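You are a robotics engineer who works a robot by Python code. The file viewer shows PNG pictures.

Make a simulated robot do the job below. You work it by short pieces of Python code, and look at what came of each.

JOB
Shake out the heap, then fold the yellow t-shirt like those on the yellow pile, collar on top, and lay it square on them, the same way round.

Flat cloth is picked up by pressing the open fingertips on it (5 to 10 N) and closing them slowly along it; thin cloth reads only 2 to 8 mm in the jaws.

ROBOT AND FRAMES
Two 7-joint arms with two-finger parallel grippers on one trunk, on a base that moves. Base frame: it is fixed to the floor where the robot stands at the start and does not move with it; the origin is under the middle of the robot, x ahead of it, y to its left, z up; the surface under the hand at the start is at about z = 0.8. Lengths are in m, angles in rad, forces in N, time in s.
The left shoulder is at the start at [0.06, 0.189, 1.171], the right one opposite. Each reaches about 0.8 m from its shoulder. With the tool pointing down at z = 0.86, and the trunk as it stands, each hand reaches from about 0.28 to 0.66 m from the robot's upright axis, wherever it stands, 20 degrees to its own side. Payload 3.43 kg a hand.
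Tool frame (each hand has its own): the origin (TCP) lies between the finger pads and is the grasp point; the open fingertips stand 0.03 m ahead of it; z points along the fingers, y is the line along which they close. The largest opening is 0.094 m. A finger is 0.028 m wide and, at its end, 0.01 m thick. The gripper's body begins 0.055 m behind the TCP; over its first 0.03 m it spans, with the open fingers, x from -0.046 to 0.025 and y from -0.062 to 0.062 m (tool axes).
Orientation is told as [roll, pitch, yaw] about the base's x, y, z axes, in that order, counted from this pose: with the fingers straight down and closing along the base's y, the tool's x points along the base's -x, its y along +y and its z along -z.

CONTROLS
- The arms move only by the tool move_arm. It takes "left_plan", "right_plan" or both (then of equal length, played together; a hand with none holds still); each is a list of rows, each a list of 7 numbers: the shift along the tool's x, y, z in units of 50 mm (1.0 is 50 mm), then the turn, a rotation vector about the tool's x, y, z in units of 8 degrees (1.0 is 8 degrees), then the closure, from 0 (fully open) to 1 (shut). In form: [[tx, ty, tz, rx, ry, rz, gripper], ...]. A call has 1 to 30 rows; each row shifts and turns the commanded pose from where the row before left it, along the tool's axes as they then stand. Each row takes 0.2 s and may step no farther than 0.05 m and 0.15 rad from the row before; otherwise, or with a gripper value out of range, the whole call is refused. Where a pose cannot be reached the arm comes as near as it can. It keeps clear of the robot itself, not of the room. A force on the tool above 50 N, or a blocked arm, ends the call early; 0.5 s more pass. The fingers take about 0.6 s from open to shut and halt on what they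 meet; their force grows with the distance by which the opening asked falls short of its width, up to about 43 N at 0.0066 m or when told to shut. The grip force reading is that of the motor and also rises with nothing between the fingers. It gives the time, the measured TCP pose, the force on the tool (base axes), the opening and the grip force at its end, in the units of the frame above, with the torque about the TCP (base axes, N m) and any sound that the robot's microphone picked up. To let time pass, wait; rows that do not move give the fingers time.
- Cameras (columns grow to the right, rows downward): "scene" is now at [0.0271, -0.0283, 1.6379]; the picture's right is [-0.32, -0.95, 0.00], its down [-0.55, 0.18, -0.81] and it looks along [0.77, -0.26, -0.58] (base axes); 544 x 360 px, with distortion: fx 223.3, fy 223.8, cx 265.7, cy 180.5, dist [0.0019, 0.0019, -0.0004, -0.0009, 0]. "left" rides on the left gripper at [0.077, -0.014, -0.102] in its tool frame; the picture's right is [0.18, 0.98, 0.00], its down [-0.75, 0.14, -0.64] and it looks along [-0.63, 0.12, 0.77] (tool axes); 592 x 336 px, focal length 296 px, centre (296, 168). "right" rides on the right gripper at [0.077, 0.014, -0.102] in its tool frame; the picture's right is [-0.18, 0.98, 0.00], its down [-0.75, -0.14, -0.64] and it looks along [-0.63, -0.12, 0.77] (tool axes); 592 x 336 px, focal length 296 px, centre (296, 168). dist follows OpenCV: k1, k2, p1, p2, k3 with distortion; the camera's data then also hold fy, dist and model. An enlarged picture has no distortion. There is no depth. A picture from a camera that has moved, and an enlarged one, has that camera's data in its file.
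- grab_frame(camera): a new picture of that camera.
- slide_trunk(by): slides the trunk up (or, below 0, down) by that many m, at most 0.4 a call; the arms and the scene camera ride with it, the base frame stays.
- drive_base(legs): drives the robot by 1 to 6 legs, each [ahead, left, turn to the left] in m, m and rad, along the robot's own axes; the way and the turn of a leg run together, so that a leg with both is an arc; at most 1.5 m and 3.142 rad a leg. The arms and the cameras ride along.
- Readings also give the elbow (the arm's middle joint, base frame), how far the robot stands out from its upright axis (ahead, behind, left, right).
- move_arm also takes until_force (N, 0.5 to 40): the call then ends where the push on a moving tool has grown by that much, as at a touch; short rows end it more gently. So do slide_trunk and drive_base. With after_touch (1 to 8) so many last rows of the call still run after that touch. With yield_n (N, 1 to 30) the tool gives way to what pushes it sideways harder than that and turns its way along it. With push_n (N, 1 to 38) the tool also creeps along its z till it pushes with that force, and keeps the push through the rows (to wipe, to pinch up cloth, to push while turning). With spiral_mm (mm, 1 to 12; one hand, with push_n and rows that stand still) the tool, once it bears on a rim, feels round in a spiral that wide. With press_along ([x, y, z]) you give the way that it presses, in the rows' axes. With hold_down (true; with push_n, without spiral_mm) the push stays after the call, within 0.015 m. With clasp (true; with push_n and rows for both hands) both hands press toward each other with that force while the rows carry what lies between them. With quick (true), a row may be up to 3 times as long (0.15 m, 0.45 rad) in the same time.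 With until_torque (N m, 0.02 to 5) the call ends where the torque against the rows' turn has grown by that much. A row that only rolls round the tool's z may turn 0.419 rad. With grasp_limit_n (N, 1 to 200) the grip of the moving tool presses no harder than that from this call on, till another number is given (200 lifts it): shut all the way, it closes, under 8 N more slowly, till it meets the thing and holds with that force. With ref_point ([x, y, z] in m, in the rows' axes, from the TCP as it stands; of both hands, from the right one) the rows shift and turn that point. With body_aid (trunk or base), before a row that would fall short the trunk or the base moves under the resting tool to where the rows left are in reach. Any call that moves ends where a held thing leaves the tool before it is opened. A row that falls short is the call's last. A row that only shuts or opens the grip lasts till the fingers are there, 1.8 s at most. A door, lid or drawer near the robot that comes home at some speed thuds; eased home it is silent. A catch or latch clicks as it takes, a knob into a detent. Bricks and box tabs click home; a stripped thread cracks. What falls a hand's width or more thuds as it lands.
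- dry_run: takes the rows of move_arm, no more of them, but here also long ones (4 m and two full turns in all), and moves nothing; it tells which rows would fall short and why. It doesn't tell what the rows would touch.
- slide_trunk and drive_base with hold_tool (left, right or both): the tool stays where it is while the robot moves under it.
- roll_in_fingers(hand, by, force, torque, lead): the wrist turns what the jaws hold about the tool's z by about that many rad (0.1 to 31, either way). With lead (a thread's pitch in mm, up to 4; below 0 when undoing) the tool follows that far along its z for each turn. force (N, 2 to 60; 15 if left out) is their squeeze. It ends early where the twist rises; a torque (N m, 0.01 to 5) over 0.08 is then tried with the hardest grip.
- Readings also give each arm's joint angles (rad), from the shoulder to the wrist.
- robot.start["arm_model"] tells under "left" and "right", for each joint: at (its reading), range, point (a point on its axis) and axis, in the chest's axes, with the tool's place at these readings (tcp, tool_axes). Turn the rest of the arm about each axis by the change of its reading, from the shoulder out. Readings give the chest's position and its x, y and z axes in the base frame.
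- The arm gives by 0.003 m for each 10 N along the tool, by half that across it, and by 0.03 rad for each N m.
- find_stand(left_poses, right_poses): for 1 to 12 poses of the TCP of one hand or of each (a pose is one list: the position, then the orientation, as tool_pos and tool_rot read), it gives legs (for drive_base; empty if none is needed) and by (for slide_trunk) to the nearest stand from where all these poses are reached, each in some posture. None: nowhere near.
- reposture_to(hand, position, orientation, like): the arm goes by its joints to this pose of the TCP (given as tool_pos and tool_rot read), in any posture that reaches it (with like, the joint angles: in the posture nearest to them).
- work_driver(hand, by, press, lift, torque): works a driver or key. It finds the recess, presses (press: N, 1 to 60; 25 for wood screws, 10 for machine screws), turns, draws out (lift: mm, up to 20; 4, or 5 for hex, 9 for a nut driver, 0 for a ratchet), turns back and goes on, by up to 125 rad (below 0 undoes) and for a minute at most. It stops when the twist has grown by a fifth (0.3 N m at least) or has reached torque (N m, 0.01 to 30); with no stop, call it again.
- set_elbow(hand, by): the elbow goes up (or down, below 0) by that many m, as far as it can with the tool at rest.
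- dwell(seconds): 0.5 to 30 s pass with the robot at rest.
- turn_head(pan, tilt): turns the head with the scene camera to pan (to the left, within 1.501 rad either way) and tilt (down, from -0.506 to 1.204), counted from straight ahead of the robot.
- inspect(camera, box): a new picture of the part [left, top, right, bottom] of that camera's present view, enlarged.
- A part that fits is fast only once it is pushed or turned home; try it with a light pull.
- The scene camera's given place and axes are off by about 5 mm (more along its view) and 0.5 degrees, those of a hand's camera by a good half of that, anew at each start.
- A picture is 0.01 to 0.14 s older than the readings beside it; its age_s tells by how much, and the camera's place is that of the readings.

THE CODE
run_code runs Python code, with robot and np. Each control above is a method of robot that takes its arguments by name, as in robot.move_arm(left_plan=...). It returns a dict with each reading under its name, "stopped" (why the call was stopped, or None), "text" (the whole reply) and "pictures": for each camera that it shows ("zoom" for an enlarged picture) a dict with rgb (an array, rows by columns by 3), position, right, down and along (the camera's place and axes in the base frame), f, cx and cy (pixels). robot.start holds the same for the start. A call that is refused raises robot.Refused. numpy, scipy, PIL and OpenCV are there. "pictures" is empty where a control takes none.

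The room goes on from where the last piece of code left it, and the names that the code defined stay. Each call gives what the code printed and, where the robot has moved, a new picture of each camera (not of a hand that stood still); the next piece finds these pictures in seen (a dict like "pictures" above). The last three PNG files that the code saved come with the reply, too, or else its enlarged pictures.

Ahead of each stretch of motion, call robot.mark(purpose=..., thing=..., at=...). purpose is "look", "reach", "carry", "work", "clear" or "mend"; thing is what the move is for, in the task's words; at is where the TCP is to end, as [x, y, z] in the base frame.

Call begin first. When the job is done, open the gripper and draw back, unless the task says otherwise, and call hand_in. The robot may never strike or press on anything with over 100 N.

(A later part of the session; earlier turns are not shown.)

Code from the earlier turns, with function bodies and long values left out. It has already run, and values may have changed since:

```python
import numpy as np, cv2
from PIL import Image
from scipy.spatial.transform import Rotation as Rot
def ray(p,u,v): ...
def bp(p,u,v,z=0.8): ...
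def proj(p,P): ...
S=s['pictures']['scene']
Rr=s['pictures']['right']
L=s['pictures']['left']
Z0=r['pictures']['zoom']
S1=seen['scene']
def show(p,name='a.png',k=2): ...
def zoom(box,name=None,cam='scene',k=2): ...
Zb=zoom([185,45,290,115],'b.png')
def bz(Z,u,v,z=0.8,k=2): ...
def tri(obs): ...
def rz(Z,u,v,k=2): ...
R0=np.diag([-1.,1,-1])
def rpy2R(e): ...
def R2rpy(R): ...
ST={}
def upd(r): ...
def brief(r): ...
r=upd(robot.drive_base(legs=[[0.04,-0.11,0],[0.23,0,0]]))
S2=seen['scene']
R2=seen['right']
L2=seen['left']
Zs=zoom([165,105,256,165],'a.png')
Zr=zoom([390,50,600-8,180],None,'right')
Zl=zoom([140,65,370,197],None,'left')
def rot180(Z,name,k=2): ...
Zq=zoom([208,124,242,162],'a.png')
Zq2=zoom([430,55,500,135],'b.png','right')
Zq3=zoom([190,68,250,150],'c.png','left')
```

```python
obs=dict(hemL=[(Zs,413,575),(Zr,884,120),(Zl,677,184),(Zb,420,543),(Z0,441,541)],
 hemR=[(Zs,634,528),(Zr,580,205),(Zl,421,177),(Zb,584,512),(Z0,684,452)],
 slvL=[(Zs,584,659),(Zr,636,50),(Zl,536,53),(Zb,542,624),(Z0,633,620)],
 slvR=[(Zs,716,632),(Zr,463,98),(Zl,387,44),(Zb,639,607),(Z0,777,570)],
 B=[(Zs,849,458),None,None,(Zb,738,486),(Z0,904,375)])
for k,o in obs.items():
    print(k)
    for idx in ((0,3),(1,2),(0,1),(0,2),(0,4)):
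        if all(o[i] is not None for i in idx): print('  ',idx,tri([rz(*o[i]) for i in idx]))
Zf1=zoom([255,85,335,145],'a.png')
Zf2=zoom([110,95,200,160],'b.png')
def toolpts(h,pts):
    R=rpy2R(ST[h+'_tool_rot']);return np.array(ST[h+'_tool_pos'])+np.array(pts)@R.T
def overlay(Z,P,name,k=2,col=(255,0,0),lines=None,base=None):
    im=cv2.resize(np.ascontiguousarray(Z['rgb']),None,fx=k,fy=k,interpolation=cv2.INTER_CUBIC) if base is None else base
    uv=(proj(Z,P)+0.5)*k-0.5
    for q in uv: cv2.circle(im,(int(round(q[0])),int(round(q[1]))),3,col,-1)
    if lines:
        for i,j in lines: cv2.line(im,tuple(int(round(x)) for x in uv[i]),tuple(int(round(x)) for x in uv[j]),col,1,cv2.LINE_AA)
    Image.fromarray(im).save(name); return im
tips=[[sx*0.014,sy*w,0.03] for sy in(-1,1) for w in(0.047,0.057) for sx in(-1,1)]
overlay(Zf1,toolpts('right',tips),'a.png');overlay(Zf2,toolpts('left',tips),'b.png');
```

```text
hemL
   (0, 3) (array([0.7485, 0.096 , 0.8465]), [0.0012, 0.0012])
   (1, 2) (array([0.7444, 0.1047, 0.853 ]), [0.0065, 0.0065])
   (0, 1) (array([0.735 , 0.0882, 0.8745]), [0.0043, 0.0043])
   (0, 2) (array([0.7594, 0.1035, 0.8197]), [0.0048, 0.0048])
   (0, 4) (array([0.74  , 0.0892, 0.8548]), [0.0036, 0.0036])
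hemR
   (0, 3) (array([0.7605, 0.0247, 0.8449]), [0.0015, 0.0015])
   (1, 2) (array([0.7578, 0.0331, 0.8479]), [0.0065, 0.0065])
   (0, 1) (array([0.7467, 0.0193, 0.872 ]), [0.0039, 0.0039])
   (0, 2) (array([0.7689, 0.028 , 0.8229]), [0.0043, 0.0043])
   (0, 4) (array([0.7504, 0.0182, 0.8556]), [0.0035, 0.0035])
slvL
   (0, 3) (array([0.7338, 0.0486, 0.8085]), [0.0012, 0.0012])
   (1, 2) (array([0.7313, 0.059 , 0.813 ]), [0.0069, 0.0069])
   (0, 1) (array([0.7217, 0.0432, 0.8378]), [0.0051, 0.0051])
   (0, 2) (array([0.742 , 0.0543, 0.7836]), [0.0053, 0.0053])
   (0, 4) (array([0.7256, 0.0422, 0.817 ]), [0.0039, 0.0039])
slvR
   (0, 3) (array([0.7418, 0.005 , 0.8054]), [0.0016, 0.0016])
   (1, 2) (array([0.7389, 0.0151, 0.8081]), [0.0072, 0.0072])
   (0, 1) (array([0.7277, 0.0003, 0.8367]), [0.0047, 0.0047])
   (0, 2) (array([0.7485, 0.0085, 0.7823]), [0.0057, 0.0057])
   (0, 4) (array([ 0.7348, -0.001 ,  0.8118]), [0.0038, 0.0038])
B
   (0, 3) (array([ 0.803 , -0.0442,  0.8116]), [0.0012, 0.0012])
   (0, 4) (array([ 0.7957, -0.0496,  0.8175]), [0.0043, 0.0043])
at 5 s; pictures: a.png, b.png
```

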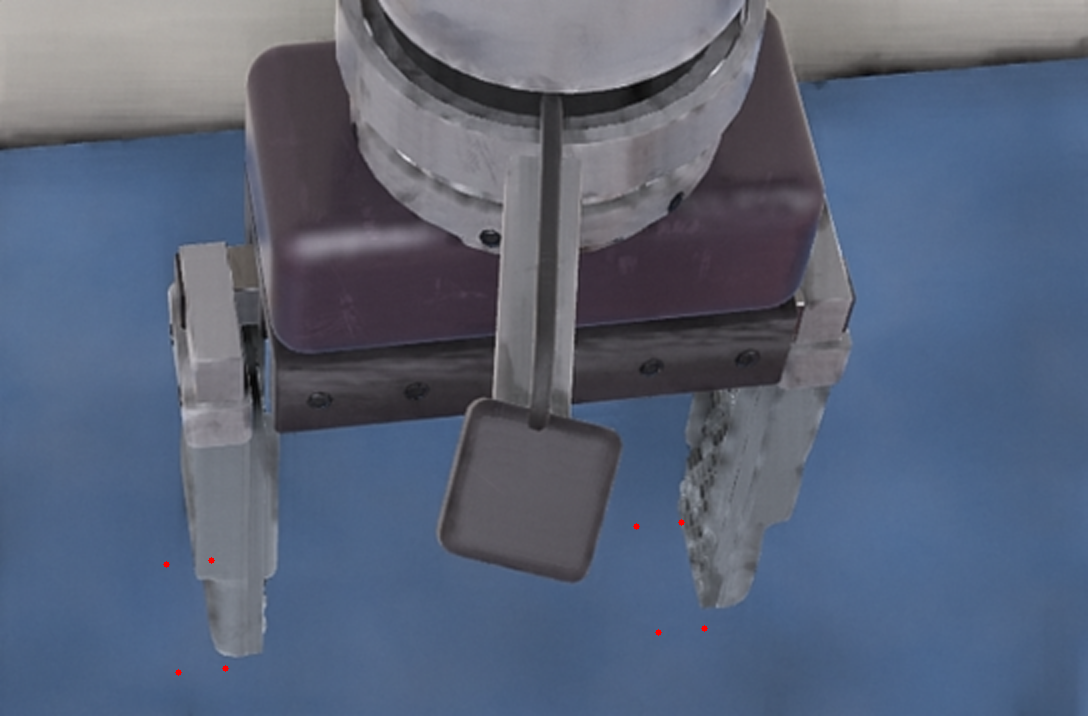

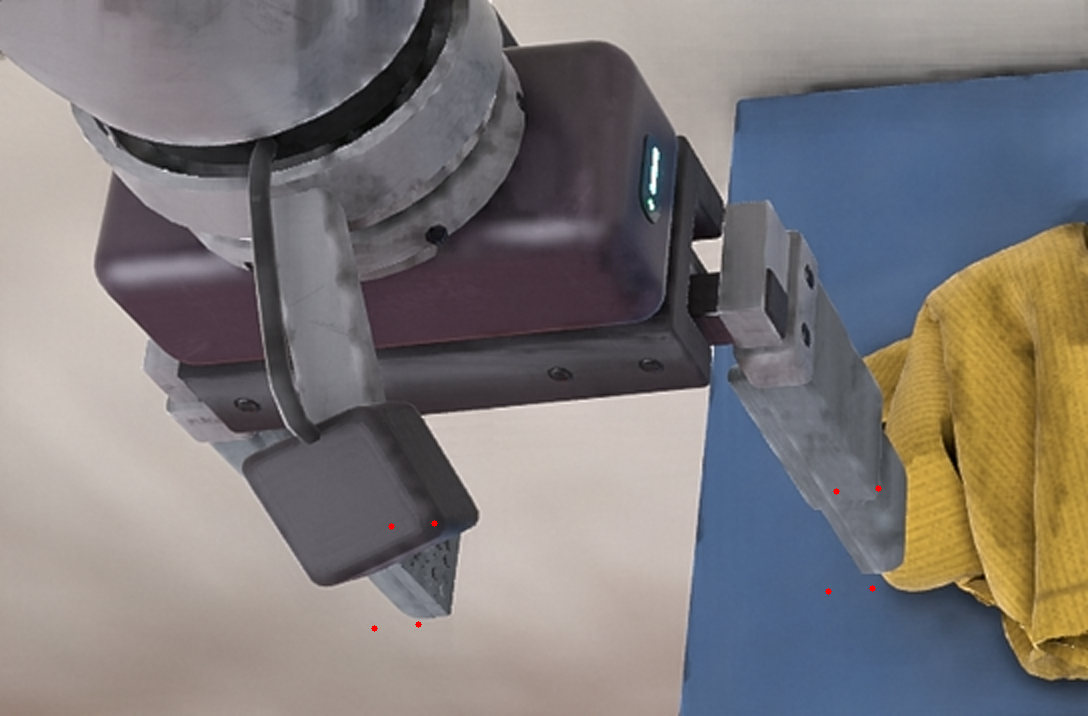

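```python
from scipy.optimize import least_squares
def camR(p): 
    M=np.stack([p['right'],p['down'],p['along']],1); U,_,V=np.linalg.svd(M); return U@V
def corr(p,c):
    R=camR(p); q=dict(p); R2_=R@Rot.from_rotvec(c[3:]).as_matrix()
    q['position']=np.array(p['position'])+R@c[:3]; q['right'],q['down'],q['along']=R2_[:,0],R2_[:,1],R2_[:,2]
    return q
# note: enlarged pictures keep their camera's axes?
print(Zs['along'],S2['along'],Zs['f'],Zs['cx'],Zs['cy'])
# table edges by colour in whole pictures
def edge_pts(p,p0,p1,n=12,w=6):
    im=p['rgb'].astype(float); sc=(im[...,2]-im[...,0])/(im.sum(-1)+30)
    from scipy.ndimage import map_coordinates,gaussian_filter
    sc=gaussian_filter(sc,0.7)
    p0=np.array(p0,float);p1=np.array(p1,float);d=(p1-p0)/np.linalg.norm(p1-p0);nn=np.array([-d[1],d[0]])
    out=[]
    for t in np.linspace(0,1,n):
        c=p0+t*(p1-p0);ss=np.arange(-w,w+.01,.25)
        v=map_coordinates(sc,[c[1]+ss*nn[1],c[0]+ss*nn[0]],order=1,mode='nearest')
        mid=(v[:6].mean()+v[-6:].mean())/2; i=np.where((v[:-1]-mid)*(v[1:]-mid)<=0)[0]
        if len(i)==0: continue
        i=i[len(i)//2]; s_=ss[i]+.25*(mid-v[i])/(v[i+1]-v[i]+1e-12)
        out.append(c+s_*nn)
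    return np.array(out)
E=[] # (cam,picture,edge,pts)
E.append(('scene',S,'left',edge_pts(S,(161,215),(149,355))))
E.append(('scene',S1,'left',edge_pts(S1,(197,66),(192,190))))
E.append(('scene',S2,'left',edge_pts(S2,(169,145),(163,215))))
E.append(('left',L,'left',edge_pts(L,(317,5),(273,215))))
E.append(('left',L2,'left',edge_pts(L2,(399,5),(320,218))))
E.append(('right',Rr,'left',edge_pts(Rr,(558,5),(497,175))))
E.append(('right',R2,'left',edge_pts(R2,(588,103),(546,188))))
E.append(('scene',S,'far',edge_pts(S,(166,209),(228,196))))
E.append(('scene',S,'far',edge_pts(S,(345,171),(383,164),6)))
E.append(('scene',S1,'far',edge_pts(S1,(201,61),(272,55))))
E.append(('scene',S2,'far',edge_pts(S2,(180,103),(262,96))))
E.append(('scene',S2,'far',edge_pts(S2,(325,91),(382,86))))
E.append(('left',L2,'far',edge_pts(L2,(180,208),(312,223))))
E.append(('left',L2,'far',edge_pts(L2,(3,184),(45,189),5)))
E.append(('right',R2,'far',edge_pts(R2,(205,232),(405,210))))
E.append(('right',R2,'far',edge_pts(R2,(5,253),(90,245),6)))
for c,p,e,pts in E:
    P=np.array([bp(p,*q) for q in pts]); print(c,e,len(pts),P[0,:2],P[-1,:2],P[:,0 if e=='far' else 1].std().round(4))
```

```text
[ 0.4071 -0.041  -0.9124] [ 0.4071 -0.041  -0.9124] 1336.5 601.7 450.6
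scene left 12 [1.0132 0.2275] [0.3773 0.238 ] 0.0039
scene left 12 [1.0223 0.2414] [0.3464 0.2473] 0.0023
scene left 12 [0.8298 0.2373] [0.5281 0.241 ] 0.0018
left left 12 [0.3472 0.2575] [0.7681 0.2484] 0.003
left left 12 [0.5972 0.2542] [1.0283 0.2452] 0.0032
right left 12 [0.4164 0.2597] [0.7281 0.2536] 0.0022
right left 12 [0.8542 0.2533] [1.0534 0.2511] 0.0007
scene far 12 [1.0537 0.2019] [ 1.0628 -0.1397] 0.0025
scene far 6 [ 1.0848 -0.958 ] [ 1.0678 -1.2674] 0.0065
scene far 12 [1.057 0.221] [ 1.0657 -0.1463] 0.0027
scene far 12 [1.0554 0.203 ] [ 1.061  -0.1779] 0.0019
scene far 12 [ 1.0643 -0.4799] [ 1.0703 -0.7608] 0.0019
left far 12 [ 1.0445 -0.056 ] [1.0495 0.2343] 0.0017
left far 5 [ 1.0391 -0.3999] [ 1.042  -0.3235] 0.001
right far 12 [ 1.0543 -0.5033] [ 1.0651 -0.036 ] 0.0032
right far 6 [ 1.0424 -1.039 ] [ 1.0501 -0.8037] 0.0024
at 5 s; pictures: none, as the robot has not moved
```

```python
def uvk(u,v,k=2): return np.array([(u+.5)/k-.5,(v+.5)/k-.5])
camof=lambda Z: 'left' if any(Z is q for q in (Zl,Zq3)) else 'right' if any(Z is q for q in (Zr,Zq2)) else 'scene'
feat={k:[o for o in v if o is not None] for k,v in obs.items()}
feat['slvtop']=[(Zs,672,463),(Zr,562,277),(Zl,330,225),(Zb,614,447),(Z0,728,364)]
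fk_=list(feat)
X0=np.array([tri([rz(*o) for o in feat[k]])[0] for k in fk_])
Rrt=rpy2R(ST['right_tool_rot']);Rlt=rpy2R(ST['left_tool_rot']);prt=np.array(ST['right_tool_pos']);plt_=np.array(ST['left_tool_pos'])
def resid(x):
    c=dict(scene=x[0:6],left=x[6:12],right=x[12:18]); dt=dict(left=x[18:21],right=x[21:24]); zt,yl,xf,th,xt=x[24:29]
    X=x[29:].reshape(-1,3); r=[]
    def cp(p,cam):
        q=corr(p,c[cam])
        if cam!='scene': q['position']=q['position']+dt[cam]
        return q
    for k,P in zip(fk_,X):
        for Z,u,v in feat[k]:
            q=cp(Z,camof(Z)); r+=list((proj(q,P)[0]-uvk(u,v))/q['f']/0.002)
    for cam,p,e,pts in E:
        q=cp(p,cam)
        for uv in pts[::2]:
            P=bp(q,*uv,zt); d=P[:2]-np.array([xf,yl])
            r.append((d@np.array([-np.sin(th),np.cos(th)]) if e=='left' else d@np.array([np.cos(th),np.sin(th)]))/(0.004*np.linalg.norm(P-q['position'])))
    for Z,p,R,h,sy,uv in ((Zf1,prt,Rrt,'right',1,(262,652)),(Zf1,prt,Rrt,'right',-1,(700,605)),(Zf2,plt_,Rlt,'left',1,(452,615)),(Zf2,plt_,Rlt,'left',-1,(865,571))):
        q=cp(Z,'scene'); r+=list((proj(q,p+dt[h]+R@np.array([xt,sy*0.047,0.029]))[0]-uvk(*uv))/q['f']/0.002)
    r+=list(x[0:3]/0.005)+list(x[3:6]/0.008)+list(x[6:9]/0.003)+list(x[9:12]/0.005)+list(x[12:15]/0.003)+list(x[15:18]/0.005)+list(x[18:24]/0.0025)+[(zt-0.8)/0.005,(xt-0.011)/0.003]
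    return np.array(r)
x0=np.r_[np.zeros(24),0.8,0.25,1.055,0,0.011,X0.ravel()]
sol=least_squares(resid,x0,loss='soft_l1',x_scale=0.005)
x=sol.x;print(sol.cost,np.sqrt((sol.fun**2).mean()))
print('scene',x[:6],'\nleft',x[6:12],'\nright',x[12:18],'\ndt',x[18:24],'\ntable',x[24:29])
for k,P in zip(fk_,x[29:].reshape(-1,3)): print(k,P)
CAL=dict(scene=x[:6],left=x[6:12],right=x[12:18]);DT=dict(left=x[18:21],right=x[21:24])
```

```text
15.676552027266988 0.4853952501278586
scene [-0.0023  0.0012 -0.0024 -0.0048 -0.0105  0.0146] 
left [-0.0011  0.0017  0.0007 -0.0046  0.002  -0.0031] 
right [-0.0014 -0.0028 -0.0016  0.001   0.001  -0.0052] 
dt [ 0.0009  0.0003  0.0013 -0.0034 -0.0015  0.0003] 
table [ 0.7997  0.2477  1.0602 -0.0144  0.0118]
hemL [0.7441 0.1053 0.8505]
hemR [0.7583 0.0335 0.8448]
slvL [0.7316 0.0592 0.8089]
slvR [0.7396 0.015  0.804 ]
B [ 0.8015 -0.0351  0.8081]
slvtop [0.7603 0.0153 0.8762]
at 5 s; pictures: none, as the robot has not moved
```

```python
from scipy.interpolate import PchipInterpolator,CubicSpline
from scipy.spatial.transform import Slerp,RotationSpline
def cal(p,cam):
    if p.get('cal'): return p
    q=corr(p,CAL[cam]); q['cal']=True; q['cam']=cam
    return q
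def zoom(box,name=None,cam='scene',k=2):
    z=cal(robot.inspect(camera=cam,box=[int(round(b)) for b in box])['pictures']['zoom'],cam)
    if name: show(z,name,k)
    return z
def pic(cam='scene'):
    return cal(robot.grab_frame(camera=cam)['pictures'][cam],cam)
def zoom_at(P,half,name=None,cam='scene',k=2):
    p=pic(cam);uv=proj(p,P)[0];H,W=p['rgb'].shape[:2]
    d=(np.array(P)-p['position'])@p['along'];h=max(half*p['f']/d,12);w=h*W/H
    w=min(w,W/2);h=min(h,H/2)
    u=np.clip(uv[0],w,W-w);v=np.clip(uv[1],h,H-h)
    return zoom([u-w,v-h,u+w,v+h],name,cam,k)
GR=dict(left=0.0,right=0.0)
def pose(h): return np.array(ST[h+'_tool_pos'],float),rpy2R(ST[h+'_tool_rot'])
def asR(o):
    o=np.array(o,float); return o if o.shape==(3,3) else rpy2R(o)
def curve(h,wps,start=None):
    """wps: (pos,ori or None,grip or None). returns knots"""
    p,R=start if start else pose(h); P=[p];RR=[R];G=[GR[h]]
    for w in wps:
        P.append(np.array(w[0],float) if w[0] is not None else P[-1]); RR.append(asR(w[1]) if len(w)>1 and w[1] is not None else RR[-1]); G.append(w[2] if len(w)>2 and w[2] is not None else G[-1])
    P=np.array(P);RR=Rot.from_matrix(np.array(RR))
    d=np.maximum(np.linalg.norm(np.diff(P,axis=0),axis=1)/0.05,(RR[:-1].inv()*RR[1:]).magnitude()/0.15)
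    return P,RR,np.array(G),d
def rows_from(Ps,Rs,Gs):
    rows=[]
    for i in range(len(Ps)-1):
        t=Rs[i].T@(Ps[i+1]-Ps[i])/0.05; w=Rot.from_matrix(Rs[i].T@Rs[i+1]).as_rotvec()/np.radians(8)
        rows.append([float(a) for a in t]+[float(a) for a in w]+[float(np.clip(Gs[i+1],0,1))])
    return rows
def plan(left=None,right=None,speed=0.8,n=None,ease=True,lim=1.0,smooth=True):
    C={h:curve(h,w) for h,w in(('left',left),('right',right)) if w}
    same=len(set(len(c[3]) for c in C.values()))==1
    dd=np.maximum(np.max([c[3] for c in C.values()],0),0.05) if same else None
    tot=dd.sum() if same else max(c[3].sum() for c in C.values())
    N=n or max(1,int(np.ceil(tot/speed))+(1 if ease else 0))
    while True:
        if ease and N>=4:
            w=np.ones(N);w[0]=w[-1]=0.5
        else: w=np.ones(N)
        u=np.r_[0,np.cumsum(w)]/w.sum(); out={};ok=True;path={}
        for h,(P,RR,G,d) in C.items():
            d=dd if same else np.maximum(d,0.05); s_=np.r_[0,np.cumsum(d)]/d.sum(); s_[-1]=1; uu=np.clip(u,0,1)
            Ps=PchipInterpolator(s_,P)(uu) if smooth else np.stack([np.interp(uu,s_,P[:,i]) for i in range(3)],1)
            Rs=Slerp(s_,RR)(uu).as_matrix(); Gs=np.interp(uu,s_,G)
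            rows=rows_from(Ps,Rs,Gs); a=np.array(rows)
            if np.linalg.norm(a[:,:3],axis=1).max()>0.995*lim or np.linalg.norm(a[:,3:6],axis=1).max()*np.radians(8)>0.149*lim: ok=False
            out[h+'_plan']=rows
        if ok: return out
        N+=1
def run(pl,hold=0,quiet=False,**kw):
    pl={k:list(v)+[[0,0,0,0,0,0,v[-1][6]]]*hold for k,v in pl.items()}
    N=len(next(iter(pl.values())))
    m=int(np.ceil(N/30)); cuts=np.linspace(0,N,m+1).round().astype(int)
    for a,b in zip(cuts[:-1],cuts[1:]):
        r=upd(robot.move_arm(**{k:v[a:b] for k,v in pl.items()},**kw))
        for k,v in pl.items(): GR[k[:-5]]=v[b-1][6]
        if r['stopped']: break
    if not quiet: brief(r)
    extra=[l for l in r['text'].split('\n') if l and not any(l.startswith(k) for k in ('t:','left_','right_','trunk travel','robot x','stands out','chest ','head pan'))]
    if extra: print('  >>',extra)
    return r
def dry(pl):
    N=len(next(iter(pl.values())))
    if N>30:
        # merge rows in pairs
        new={}
        for k,v in pl.items():
            p=np.zeros(3);R=np.eye(3);Ps=[p];Rs=[R];Gs=[0]
            for row in v:
                p=p+R@np.array(row[:3])*0.05;R=R@Rot.from_rotvec(np.array(row[3:6])*np.radians(8)).as_matrix();Ps.append(p);Rs.append(R);Gs.append(row[6])
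            idx=np.linspace(0,N,31).round().astype(int)
            new[k]=rows_from([Ps[i] for i in idx],[Rs[i] for i in idx],[Gs[i] for i in idx])
        pl=new
    r=robot.dry_run(**pl); print(N,'rows:',r['text']); return r
def g_of(w): return 1-w/0.094
cq,cq2,cq3=cal(Zq,'scene'),cal(Zq2,'right'),cal(Zq3,'left')
for cc,h in((cq2,'right'),(cq3,'left')): cc['position']=cc['position']+DT[h]
for n,(a,b,c) in dict(p1=((316,581),(803,165),(780,185)),p2=((277,612),(835,120),(820,160)),p3=((205,636),(910,95),(935,165)),armpit=((497,278),(548,542),(457,462)),wingLroot=((462,632),(612,100),(640,50)),wingRroot=((476,620),(597,122),(590,88)),wingL=((336,685),(768,38),(783,58)),wingR=((541,640),(488,112),(542,47))).items():
    print(n,tri([rz(cq,*a),rz(cq2,*b),rz(cq3,*c)]))
```

```text
p1 (array([0.7483, 0.0605, 0.8248]), [0.0017, 0.001, 0.0008])
p2 (array([0.7438, 0.0679, 0.8206]), [0.0004, 0.0003, 0.0006])
p3 (array([0.7479, 0.0876, 0.8071]), [0.0008, 0.0004, 0.0004])
armpit (array([0.7944, 0.0116, 0.8613]), [0.0007, 0.0004, 0.0003])
wingLroot (array([0.7359, 0.0319, 0.813 ]), [0.0028, 0.0006, 0.0031])
wingRroot (array([0.7367, 0.0262, 0.8213]), [0.0005, 0.0006, 0.001])
wingL (array([0.7308, 0.0585, 0.8102]), [0.0005, 0.0004, 0.0001])
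wingR (array([0.7385, 0.0146, 0.806 ]), [0.0003, 0.0004, 0.0002])
at 5 s; pictures: none, as the robot has not moved
```

```python
cb=cal(Zb,'scene');cs=cal(Zs,'scene')
for n,(a,b) in dict(Bnear=((849,458),(738,486)),Bfar=((852,352),(733,414)),Bseamfar=((815,348),(718,408)),Bbulge=((705,268),(630,330))).items():
    print(n,tri([rz(cs,*a),rz(cb,*b)]))
pl=plan(left=[([0.76,0.03,1.03],[0,0,0.9],0.1),([0.82,-0.024,0.90],[0,0,np.pi/2],g_of(0.08))])
d=dry(pl)
```

```text
Bnear (array([ 0.8013, -0.0351,  0.8083]), [0.0005, 0.0005])
Bfar (array([ 0.8486, -0.0376,  0.8051]), [0.0002, 0.0002])
Bseamfar (array([ 0.8399, -0.0284,  0.8193]), [0.0023, 0.0023])
Bbulge (array([0.8548, 0.0058, 0.8521]), [0.0001, 0.0001])
15 rows: every row is in reach
at 5 s; pictures: scene
```

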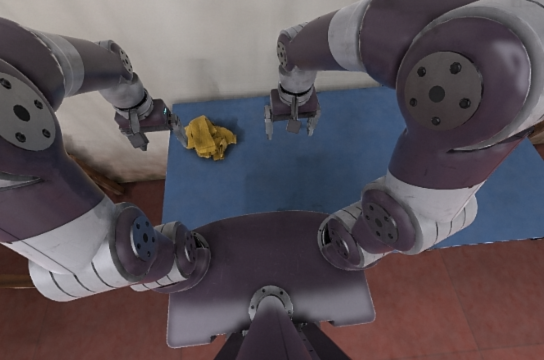

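```python
robot.mark(purpose='reach',thing='collar of the yellow t-shirt in the heap',at=[0.826,-0.024,0.832])
pl=plan(left=[([0.765,0.03,1.04],[0,0,0.9],0.03),([0.826,-0.024,0.905],[0,0,np.pi/2],g_of(0.088))])
r=run(pl)
Z=zoom_at([0.826,-0.015,0.815],0.07,'a.png','left')
```

```text
left pos [0.8255, -0.0235, 0.9053] rot [0.0, -0.005, 1.569] F [-0.1, 0.0, 0.0] w 0.0881 gf 0.0
right pos [0.6103, -0.2029, 1.1458] rot [0.005, -0.004, 0.002] F [-0.1, -0.1, 0.1] w 0.0939 gf 0.1
t 8.6 stopped None base [0.2749, -0.1101, 0.001] chest [0.272, -0.1105, 1.1702]
  >> ["left joints allow a turn about the tool's z of: [4.712, -1.222]"]
at 9 s; pictures: scene, left, a.png
```

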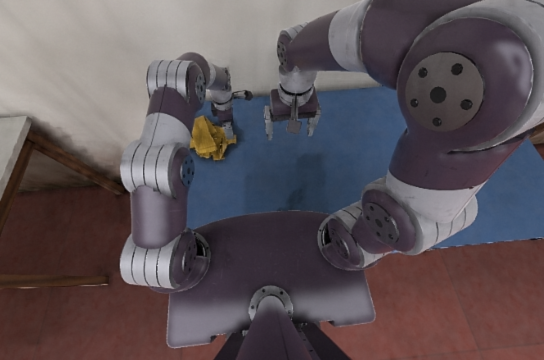

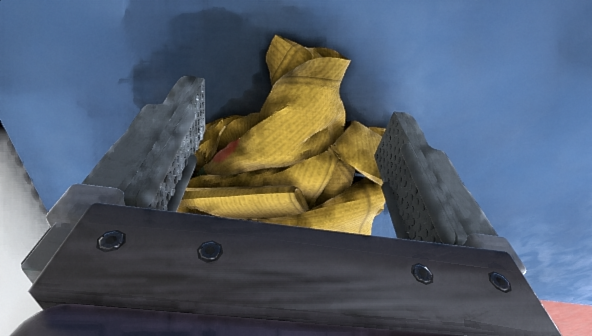

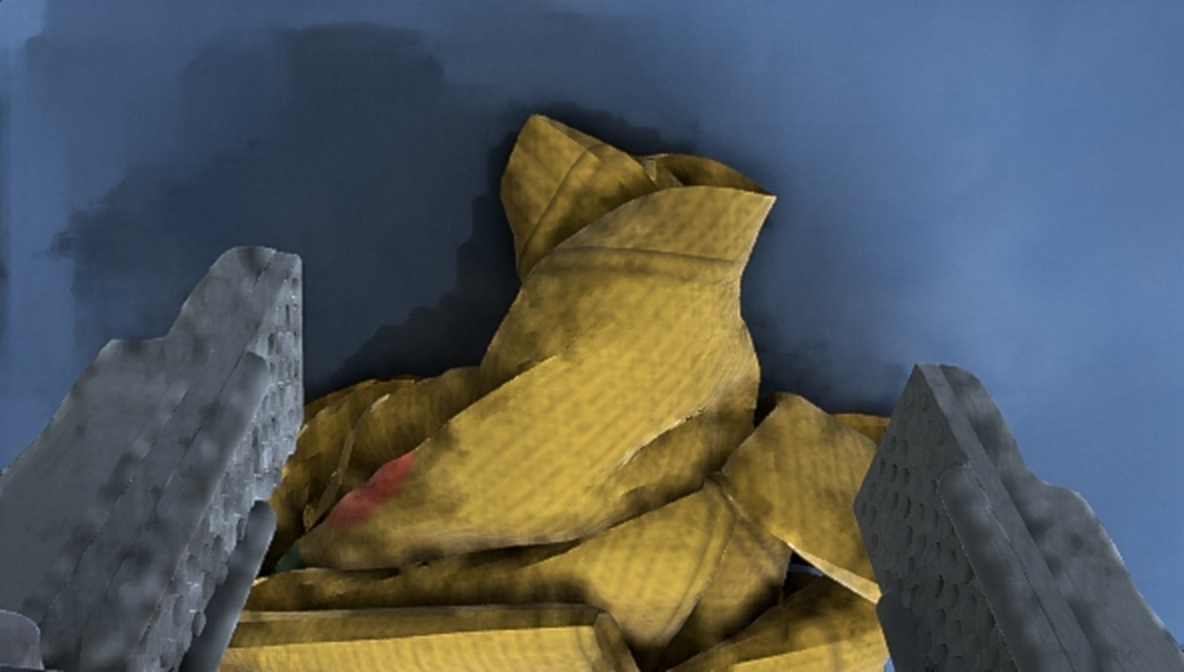

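```python
r=run(plan(left=[([0.826,-0.022,0.843],)],n=3),quiet=True)
r=run(plan(left=[([0.826,-0.022,0.822],)],n=5,ease=False),until_force=3)
```

```text
>> ["left joints allow a turn about the tool's z of: [4.712, -1.222]"]
left pos [0.8263, -0.0219, 0.8274] rot [0.002, -0.005, 1.569] F [0.2, 0.0, 0.5] w 0.0881 gf 0.7
right pos [0.6103, -0.2029, 1.1458] rot [0.005, -0.005, 0.002] F [0.3, 0.0, 0.1] w 0.0939 gf 0.0
t 11.3 stopped stopped in row 5 (left hand): the force on the tool changed by as much as was asked; the commanded pose now lies on the row's line, as far along as the tool got base [0.2749, -0.1101, 0.001] chest [0.272, -0.1105, 1.1701]
  >> ["left joints allow a turn about the tool's z of: [4.712, -1.222]", "stopped in row 5 (left hand): the force on the tool changed by as much as was asked; the commanded pose now lies on the row's line, as far along as the tool got"]
at 11 s; pictures: scene, left
```

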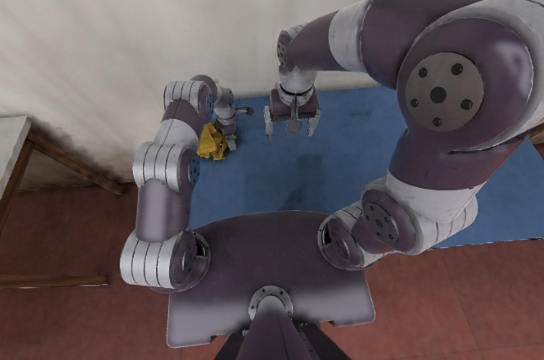

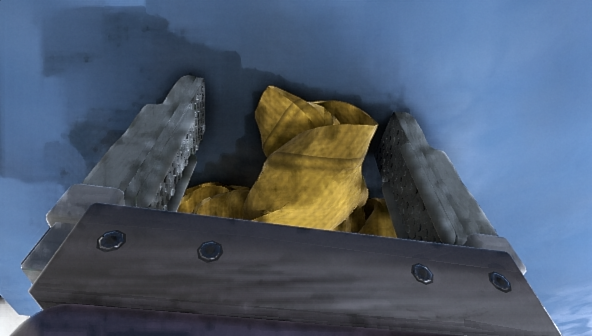

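```python
p,R=pose('left')
r=run(dict(left_plan=[[0,0,-0.02,0,0,0,0.25],[0,0,0,0,0,0,0.45],[0,0,0,0,0,0,0.65],[0,0,0,0,0,0,0.85],[0,0,0,0,0,0,1.0]]),hold=1)
def Ry(a): return Rot.from_rotvec([0,a,0]).as_matrix()
def Rx(a): return Rot.from_rotvec([a,0,0]).as_matrix()
def Rz(a): return Rot.from_rotvec([0,0,a]).as_matrix()
Rh=Rz(-0.3)@Ry(-1.15)@Rz(np.pi/2)@R0
pl=plan(left=[([0.82,-0.02,0.98],Rz(-0.1)@Ry(-0.15)@Rz(np.pi/2+0.1)@R0),([0.80,-0.06,1.38],Rh)])
d=dry(pl)
```

```text
left pos [0.8252, -0.0219, 0.8286] rot [-0.002, -0.005, 1.569] F [0.0, 0.2, 0.5] w 0.009 gf 21.6
right pos [0.6103, -0.2029, 1.1458] rot [0.005, -0.004, 0.002] F [0.1, 0.2, 0.1] w 0.0939 gf 0.1
t 18.1 stopped None base [0.2749, -0.1101, 0.001] chest [0.272, -0.1105, 1.1702]
  >> ["left joints allow a turn about the tool's z of: [4.712, -1.222]"]
15 rows: every row is in reach
at 18 s; pictures: scene, left
```

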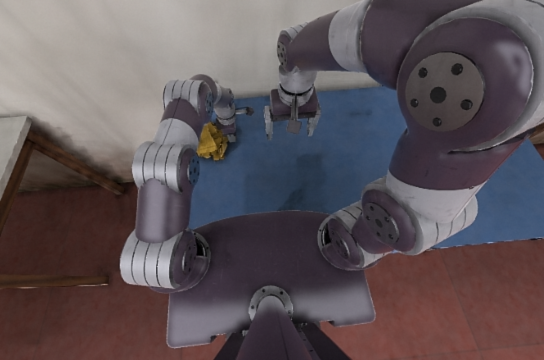

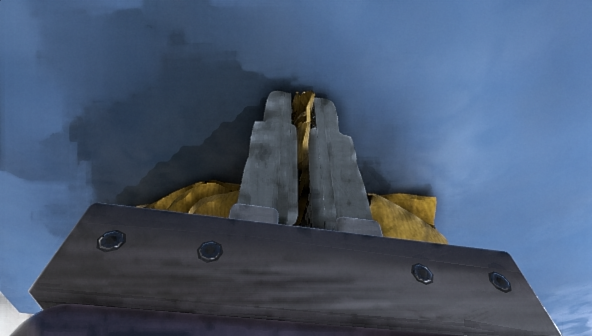

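```python
robot.mark(purpose='work',thing='lift the yellow t-shirt out of the heap to shake it out',at=[0.80,-0.06,1.38])
pl=plan(left=[([0.82,-0.02,0.98],Rz(-0.1)@Ry(-0.15)@Rz(np.pi/2+0.1)@R0),([0.80,-0.06,1.38],Rh)],speed=0.7)
r=run(pl)
```

```text
left pos [0.8023, -0.0578, 1.3797] rot [-1.149, 0.009, 1.274] F [0.7, 1.5, -0.2] w 0.0087 gf 20.4
right pos [0.6102, -0.2027, 1.1458] rot [0.005, -0.005, 0.002] F [0.3, -0.2, 0.0] w 0.0939 gf 0.1
t 22.1 stopped None base [0.2749, -0.1101, 0.001] chest [0.2711, -0.1103, 1.1702]
  >> ["left joints allow a turn about the tool's z of: [4.363, -1.571]"]
at 22 s; pictures: scene, left
```

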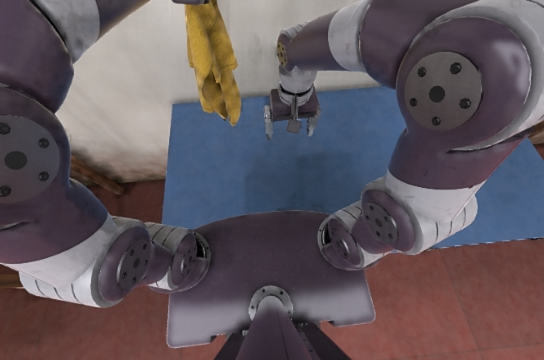

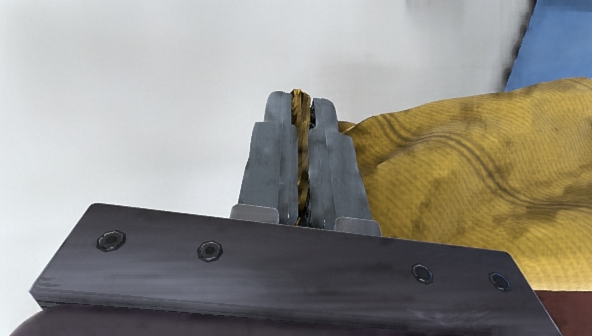

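```python
Z=zoom([120,0,320,132],'a.png')
Z2=zoom([160,0,260,66],'b.png')
Z3=zoom([165,62,265,128],'c.png')
```

```text
at 26 s; pictures: a.png, b.png, c.png
```

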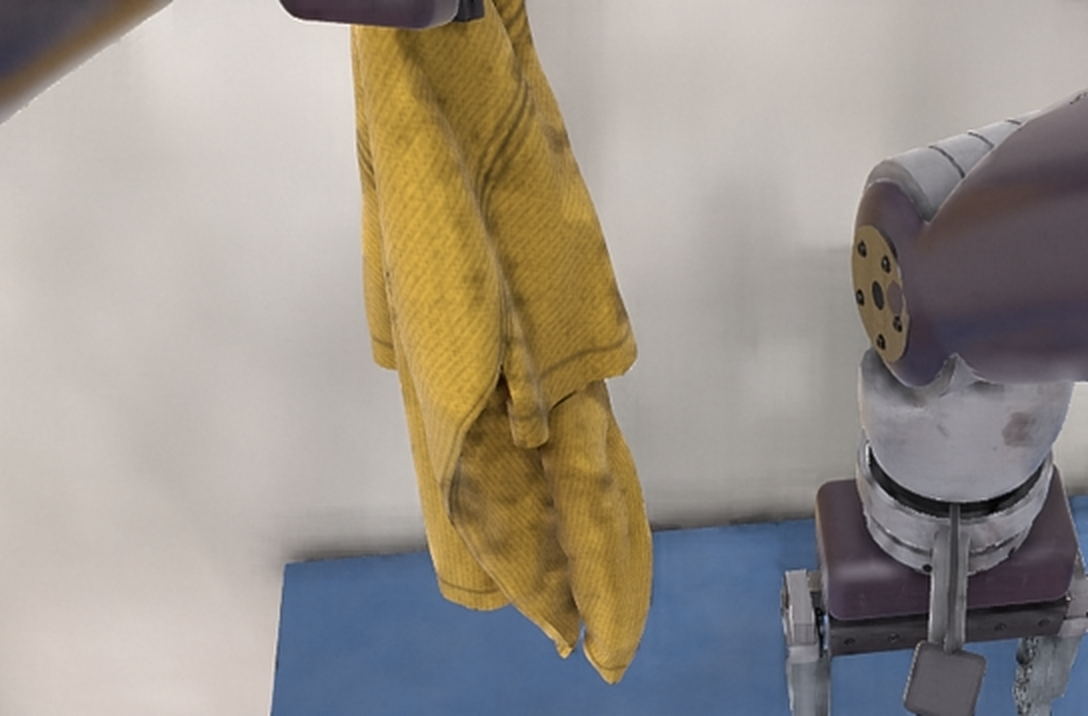

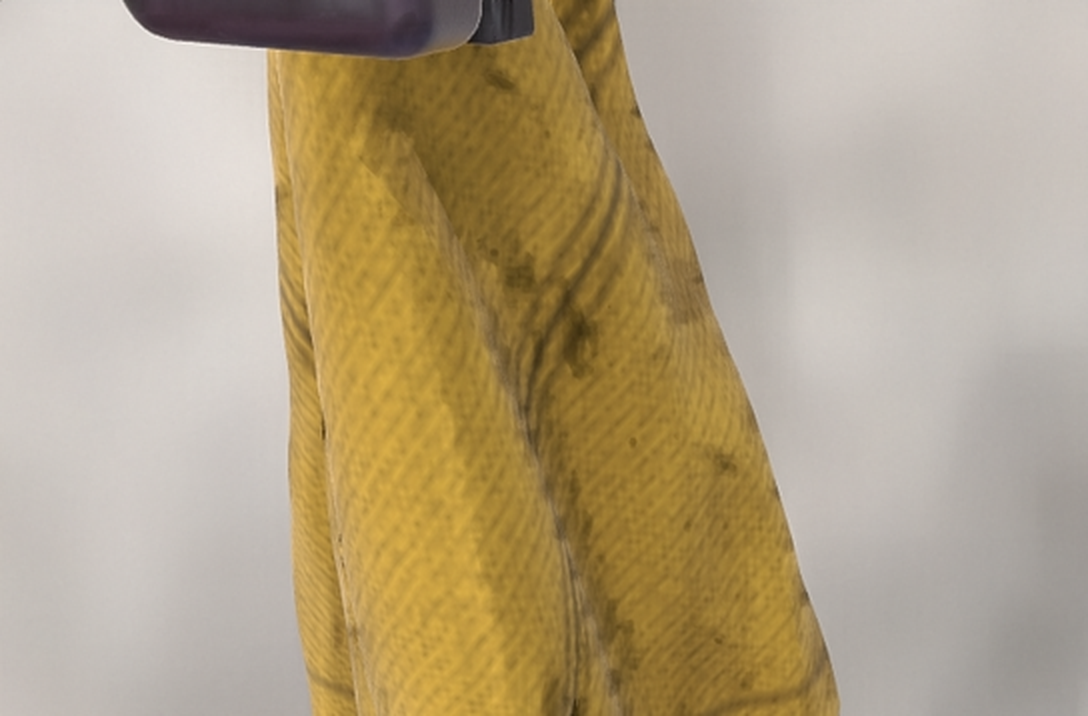

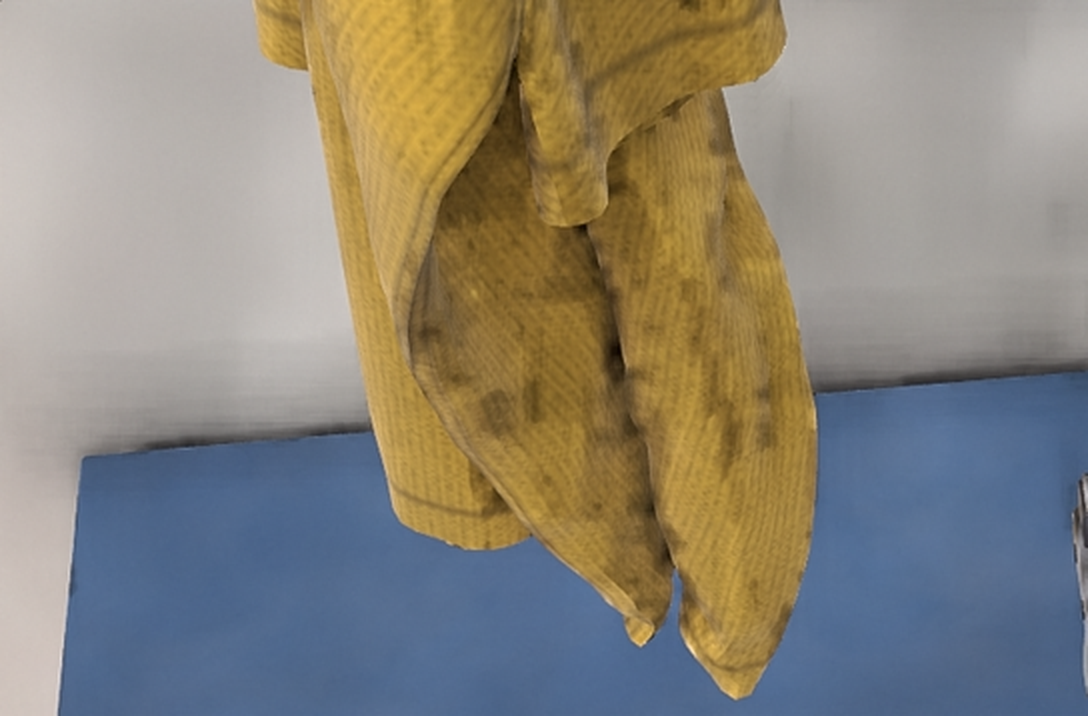

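```python
robot.mark(purpose='carry',thing='yellow t-shirt to the free middle of the table',at=[0.80,-0.44,1.38])
r=upd(robot.drive_base(legs=[[0,-0.38,0]]));brief(r)
r=upd(robot.turn_head(pan=-0.1,tilt=0.9))
P0=pic()
Zp=zoom_at([0.73,-0.98,0.82],0.2,'a.png')
Zpr=zoom_at([0.73,-0.98,0.82],0.2,'b.png','right')
```

```text
left pos [0.8016, -0.443, 1.3798] rot [-1.147, 0.002, 1.269] F [0.9, 1.5, 0.2] w 0.0087 gf 20.3
right pos [0.6093, -0.5869, 1.1459] rot [0.007, -0.005, -0.001] F [0.2, 0.1, 0.3] w 0.0939 gf 0.1
t 28.5 stopped None base [0.2711, -0.491, -0.003] chest [0.2705, -0.4927, 1.1704]
at 31 s; pictures: scene, right, left, a.png, b.png
```

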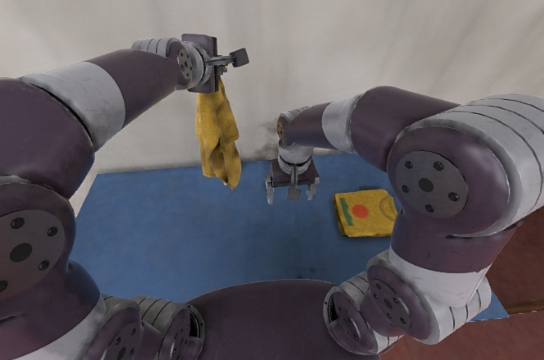

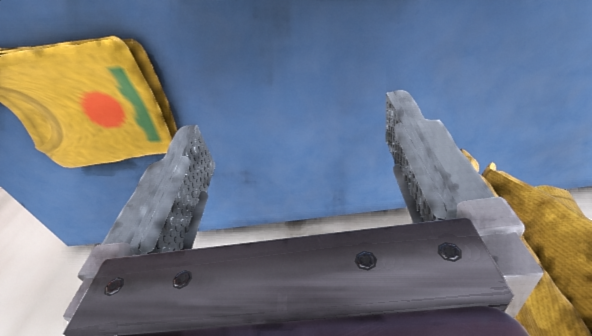

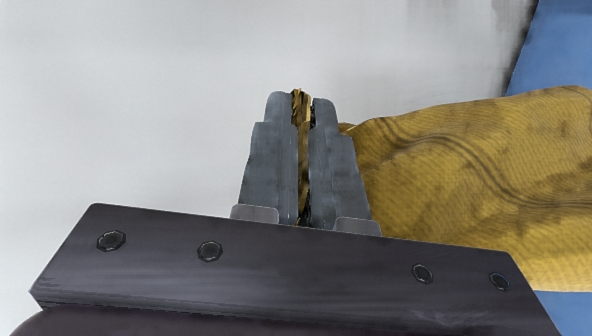

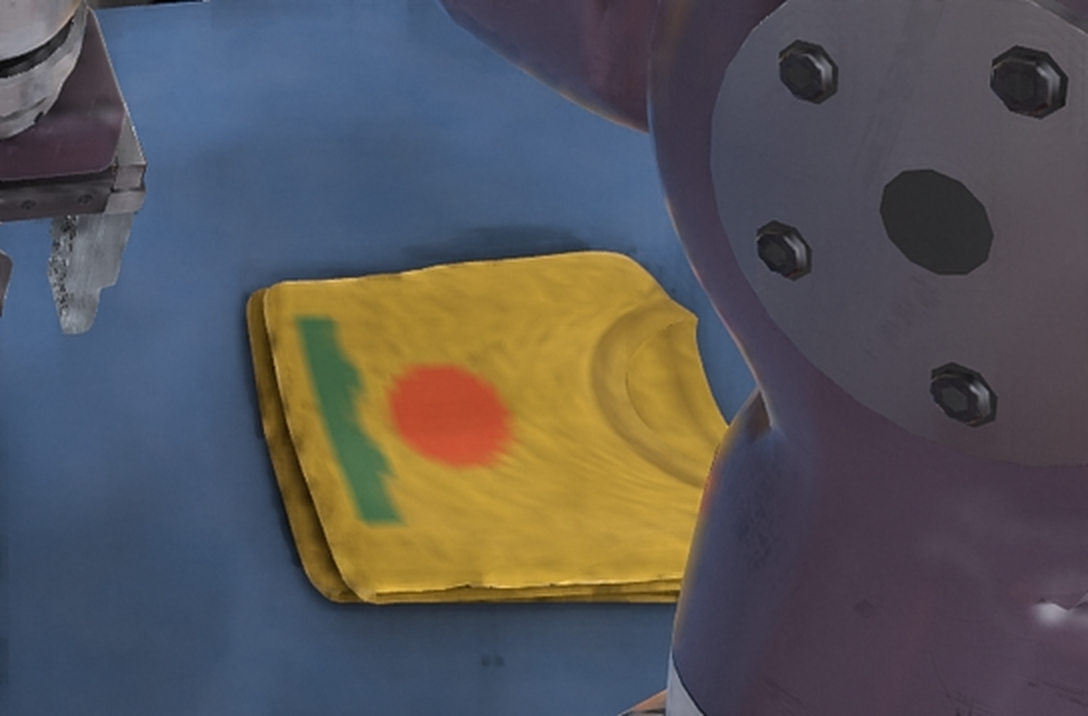

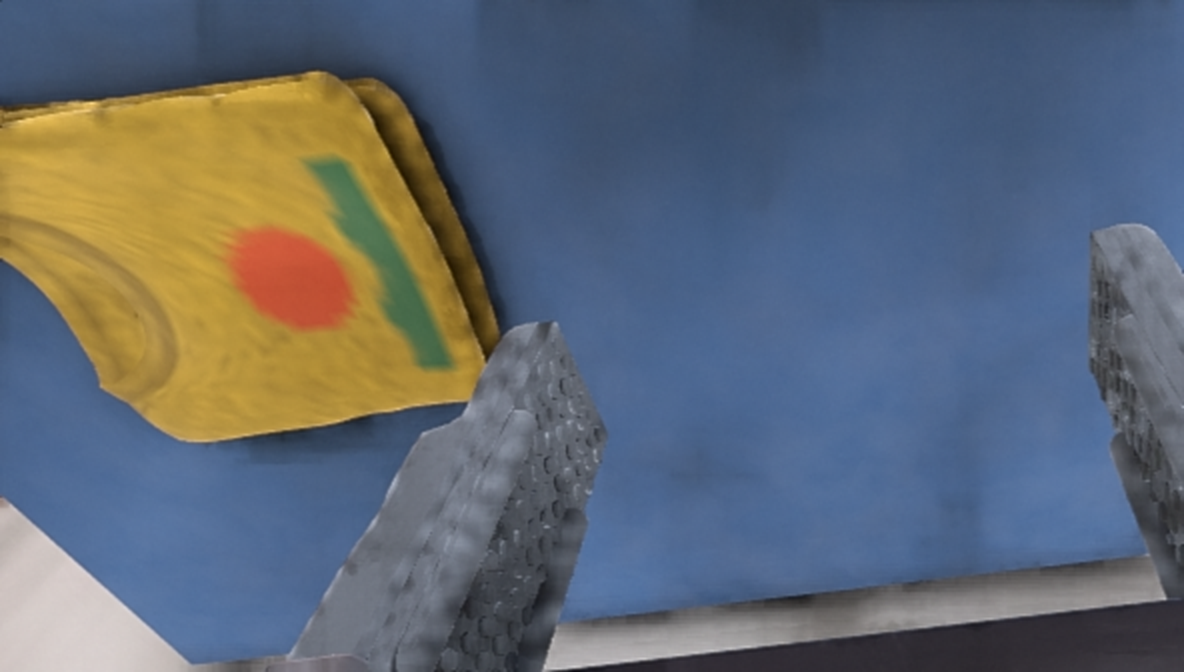

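```python
Zpr['position']=Zpr['position']+DT['right']
pp=dict(greenFarBot=((296,318),(419,368)),greenFarTop=((331,316),(452,368)),greenNearBot=((364,522),(304,160)),greenNearTop=((404,523),(341,157)),
 hpsFar=((697,317),(101,389)),red=((450,415),(292,278)),nearL=((366,598),(322,73)),shFar=((618,254),(183,440)),lowNearL=((325,598),(380,82)))
PILE={}
for n,(a,b) in pp.items():
    PILE[n],e=tri([rz(Zp,*a),rz(Zpr,*b)]);print(n,PILE[n],e)
Ze=zoom([332,205,396,247],'a.png')
Ze2=zoom([0,20,110,82],'b.png','right')
Ze3=zoom([90,25,200,160],'c.png','right')
```

```text
greenFarBot [ 0.711  -0.8059  0.9213] [0.0002, 0.0002]
greenFarTop [ 0.8098 -0.9004  0.7574] [0.0001, 0.0001]
greenNearBot [ 0.6152 -0.8171  0.8935] [0.004, 0.004]
greenNearTop [ 0.6529 -0.8788  0.7862] [0.0047, 0.0047]
hpsFar [ 0.7411 -1.0686  0.8304] [0.0008, 0.0008]
red [ 0.6926 -0.9057  0.8359] [0.0003, 0.0003]
nearL [ 0.5971 -0.8263  0.8383] [0.0008, 0.0008]
shFar [ 0.7813 -1.0369  0.8396] [0.0002, 0.0002]
lowNearL [ 0.6112 -0.8179  0.8096] [0.0012, 0.0012]
at 33 s; pictures: a.png, b.png, c.png
```

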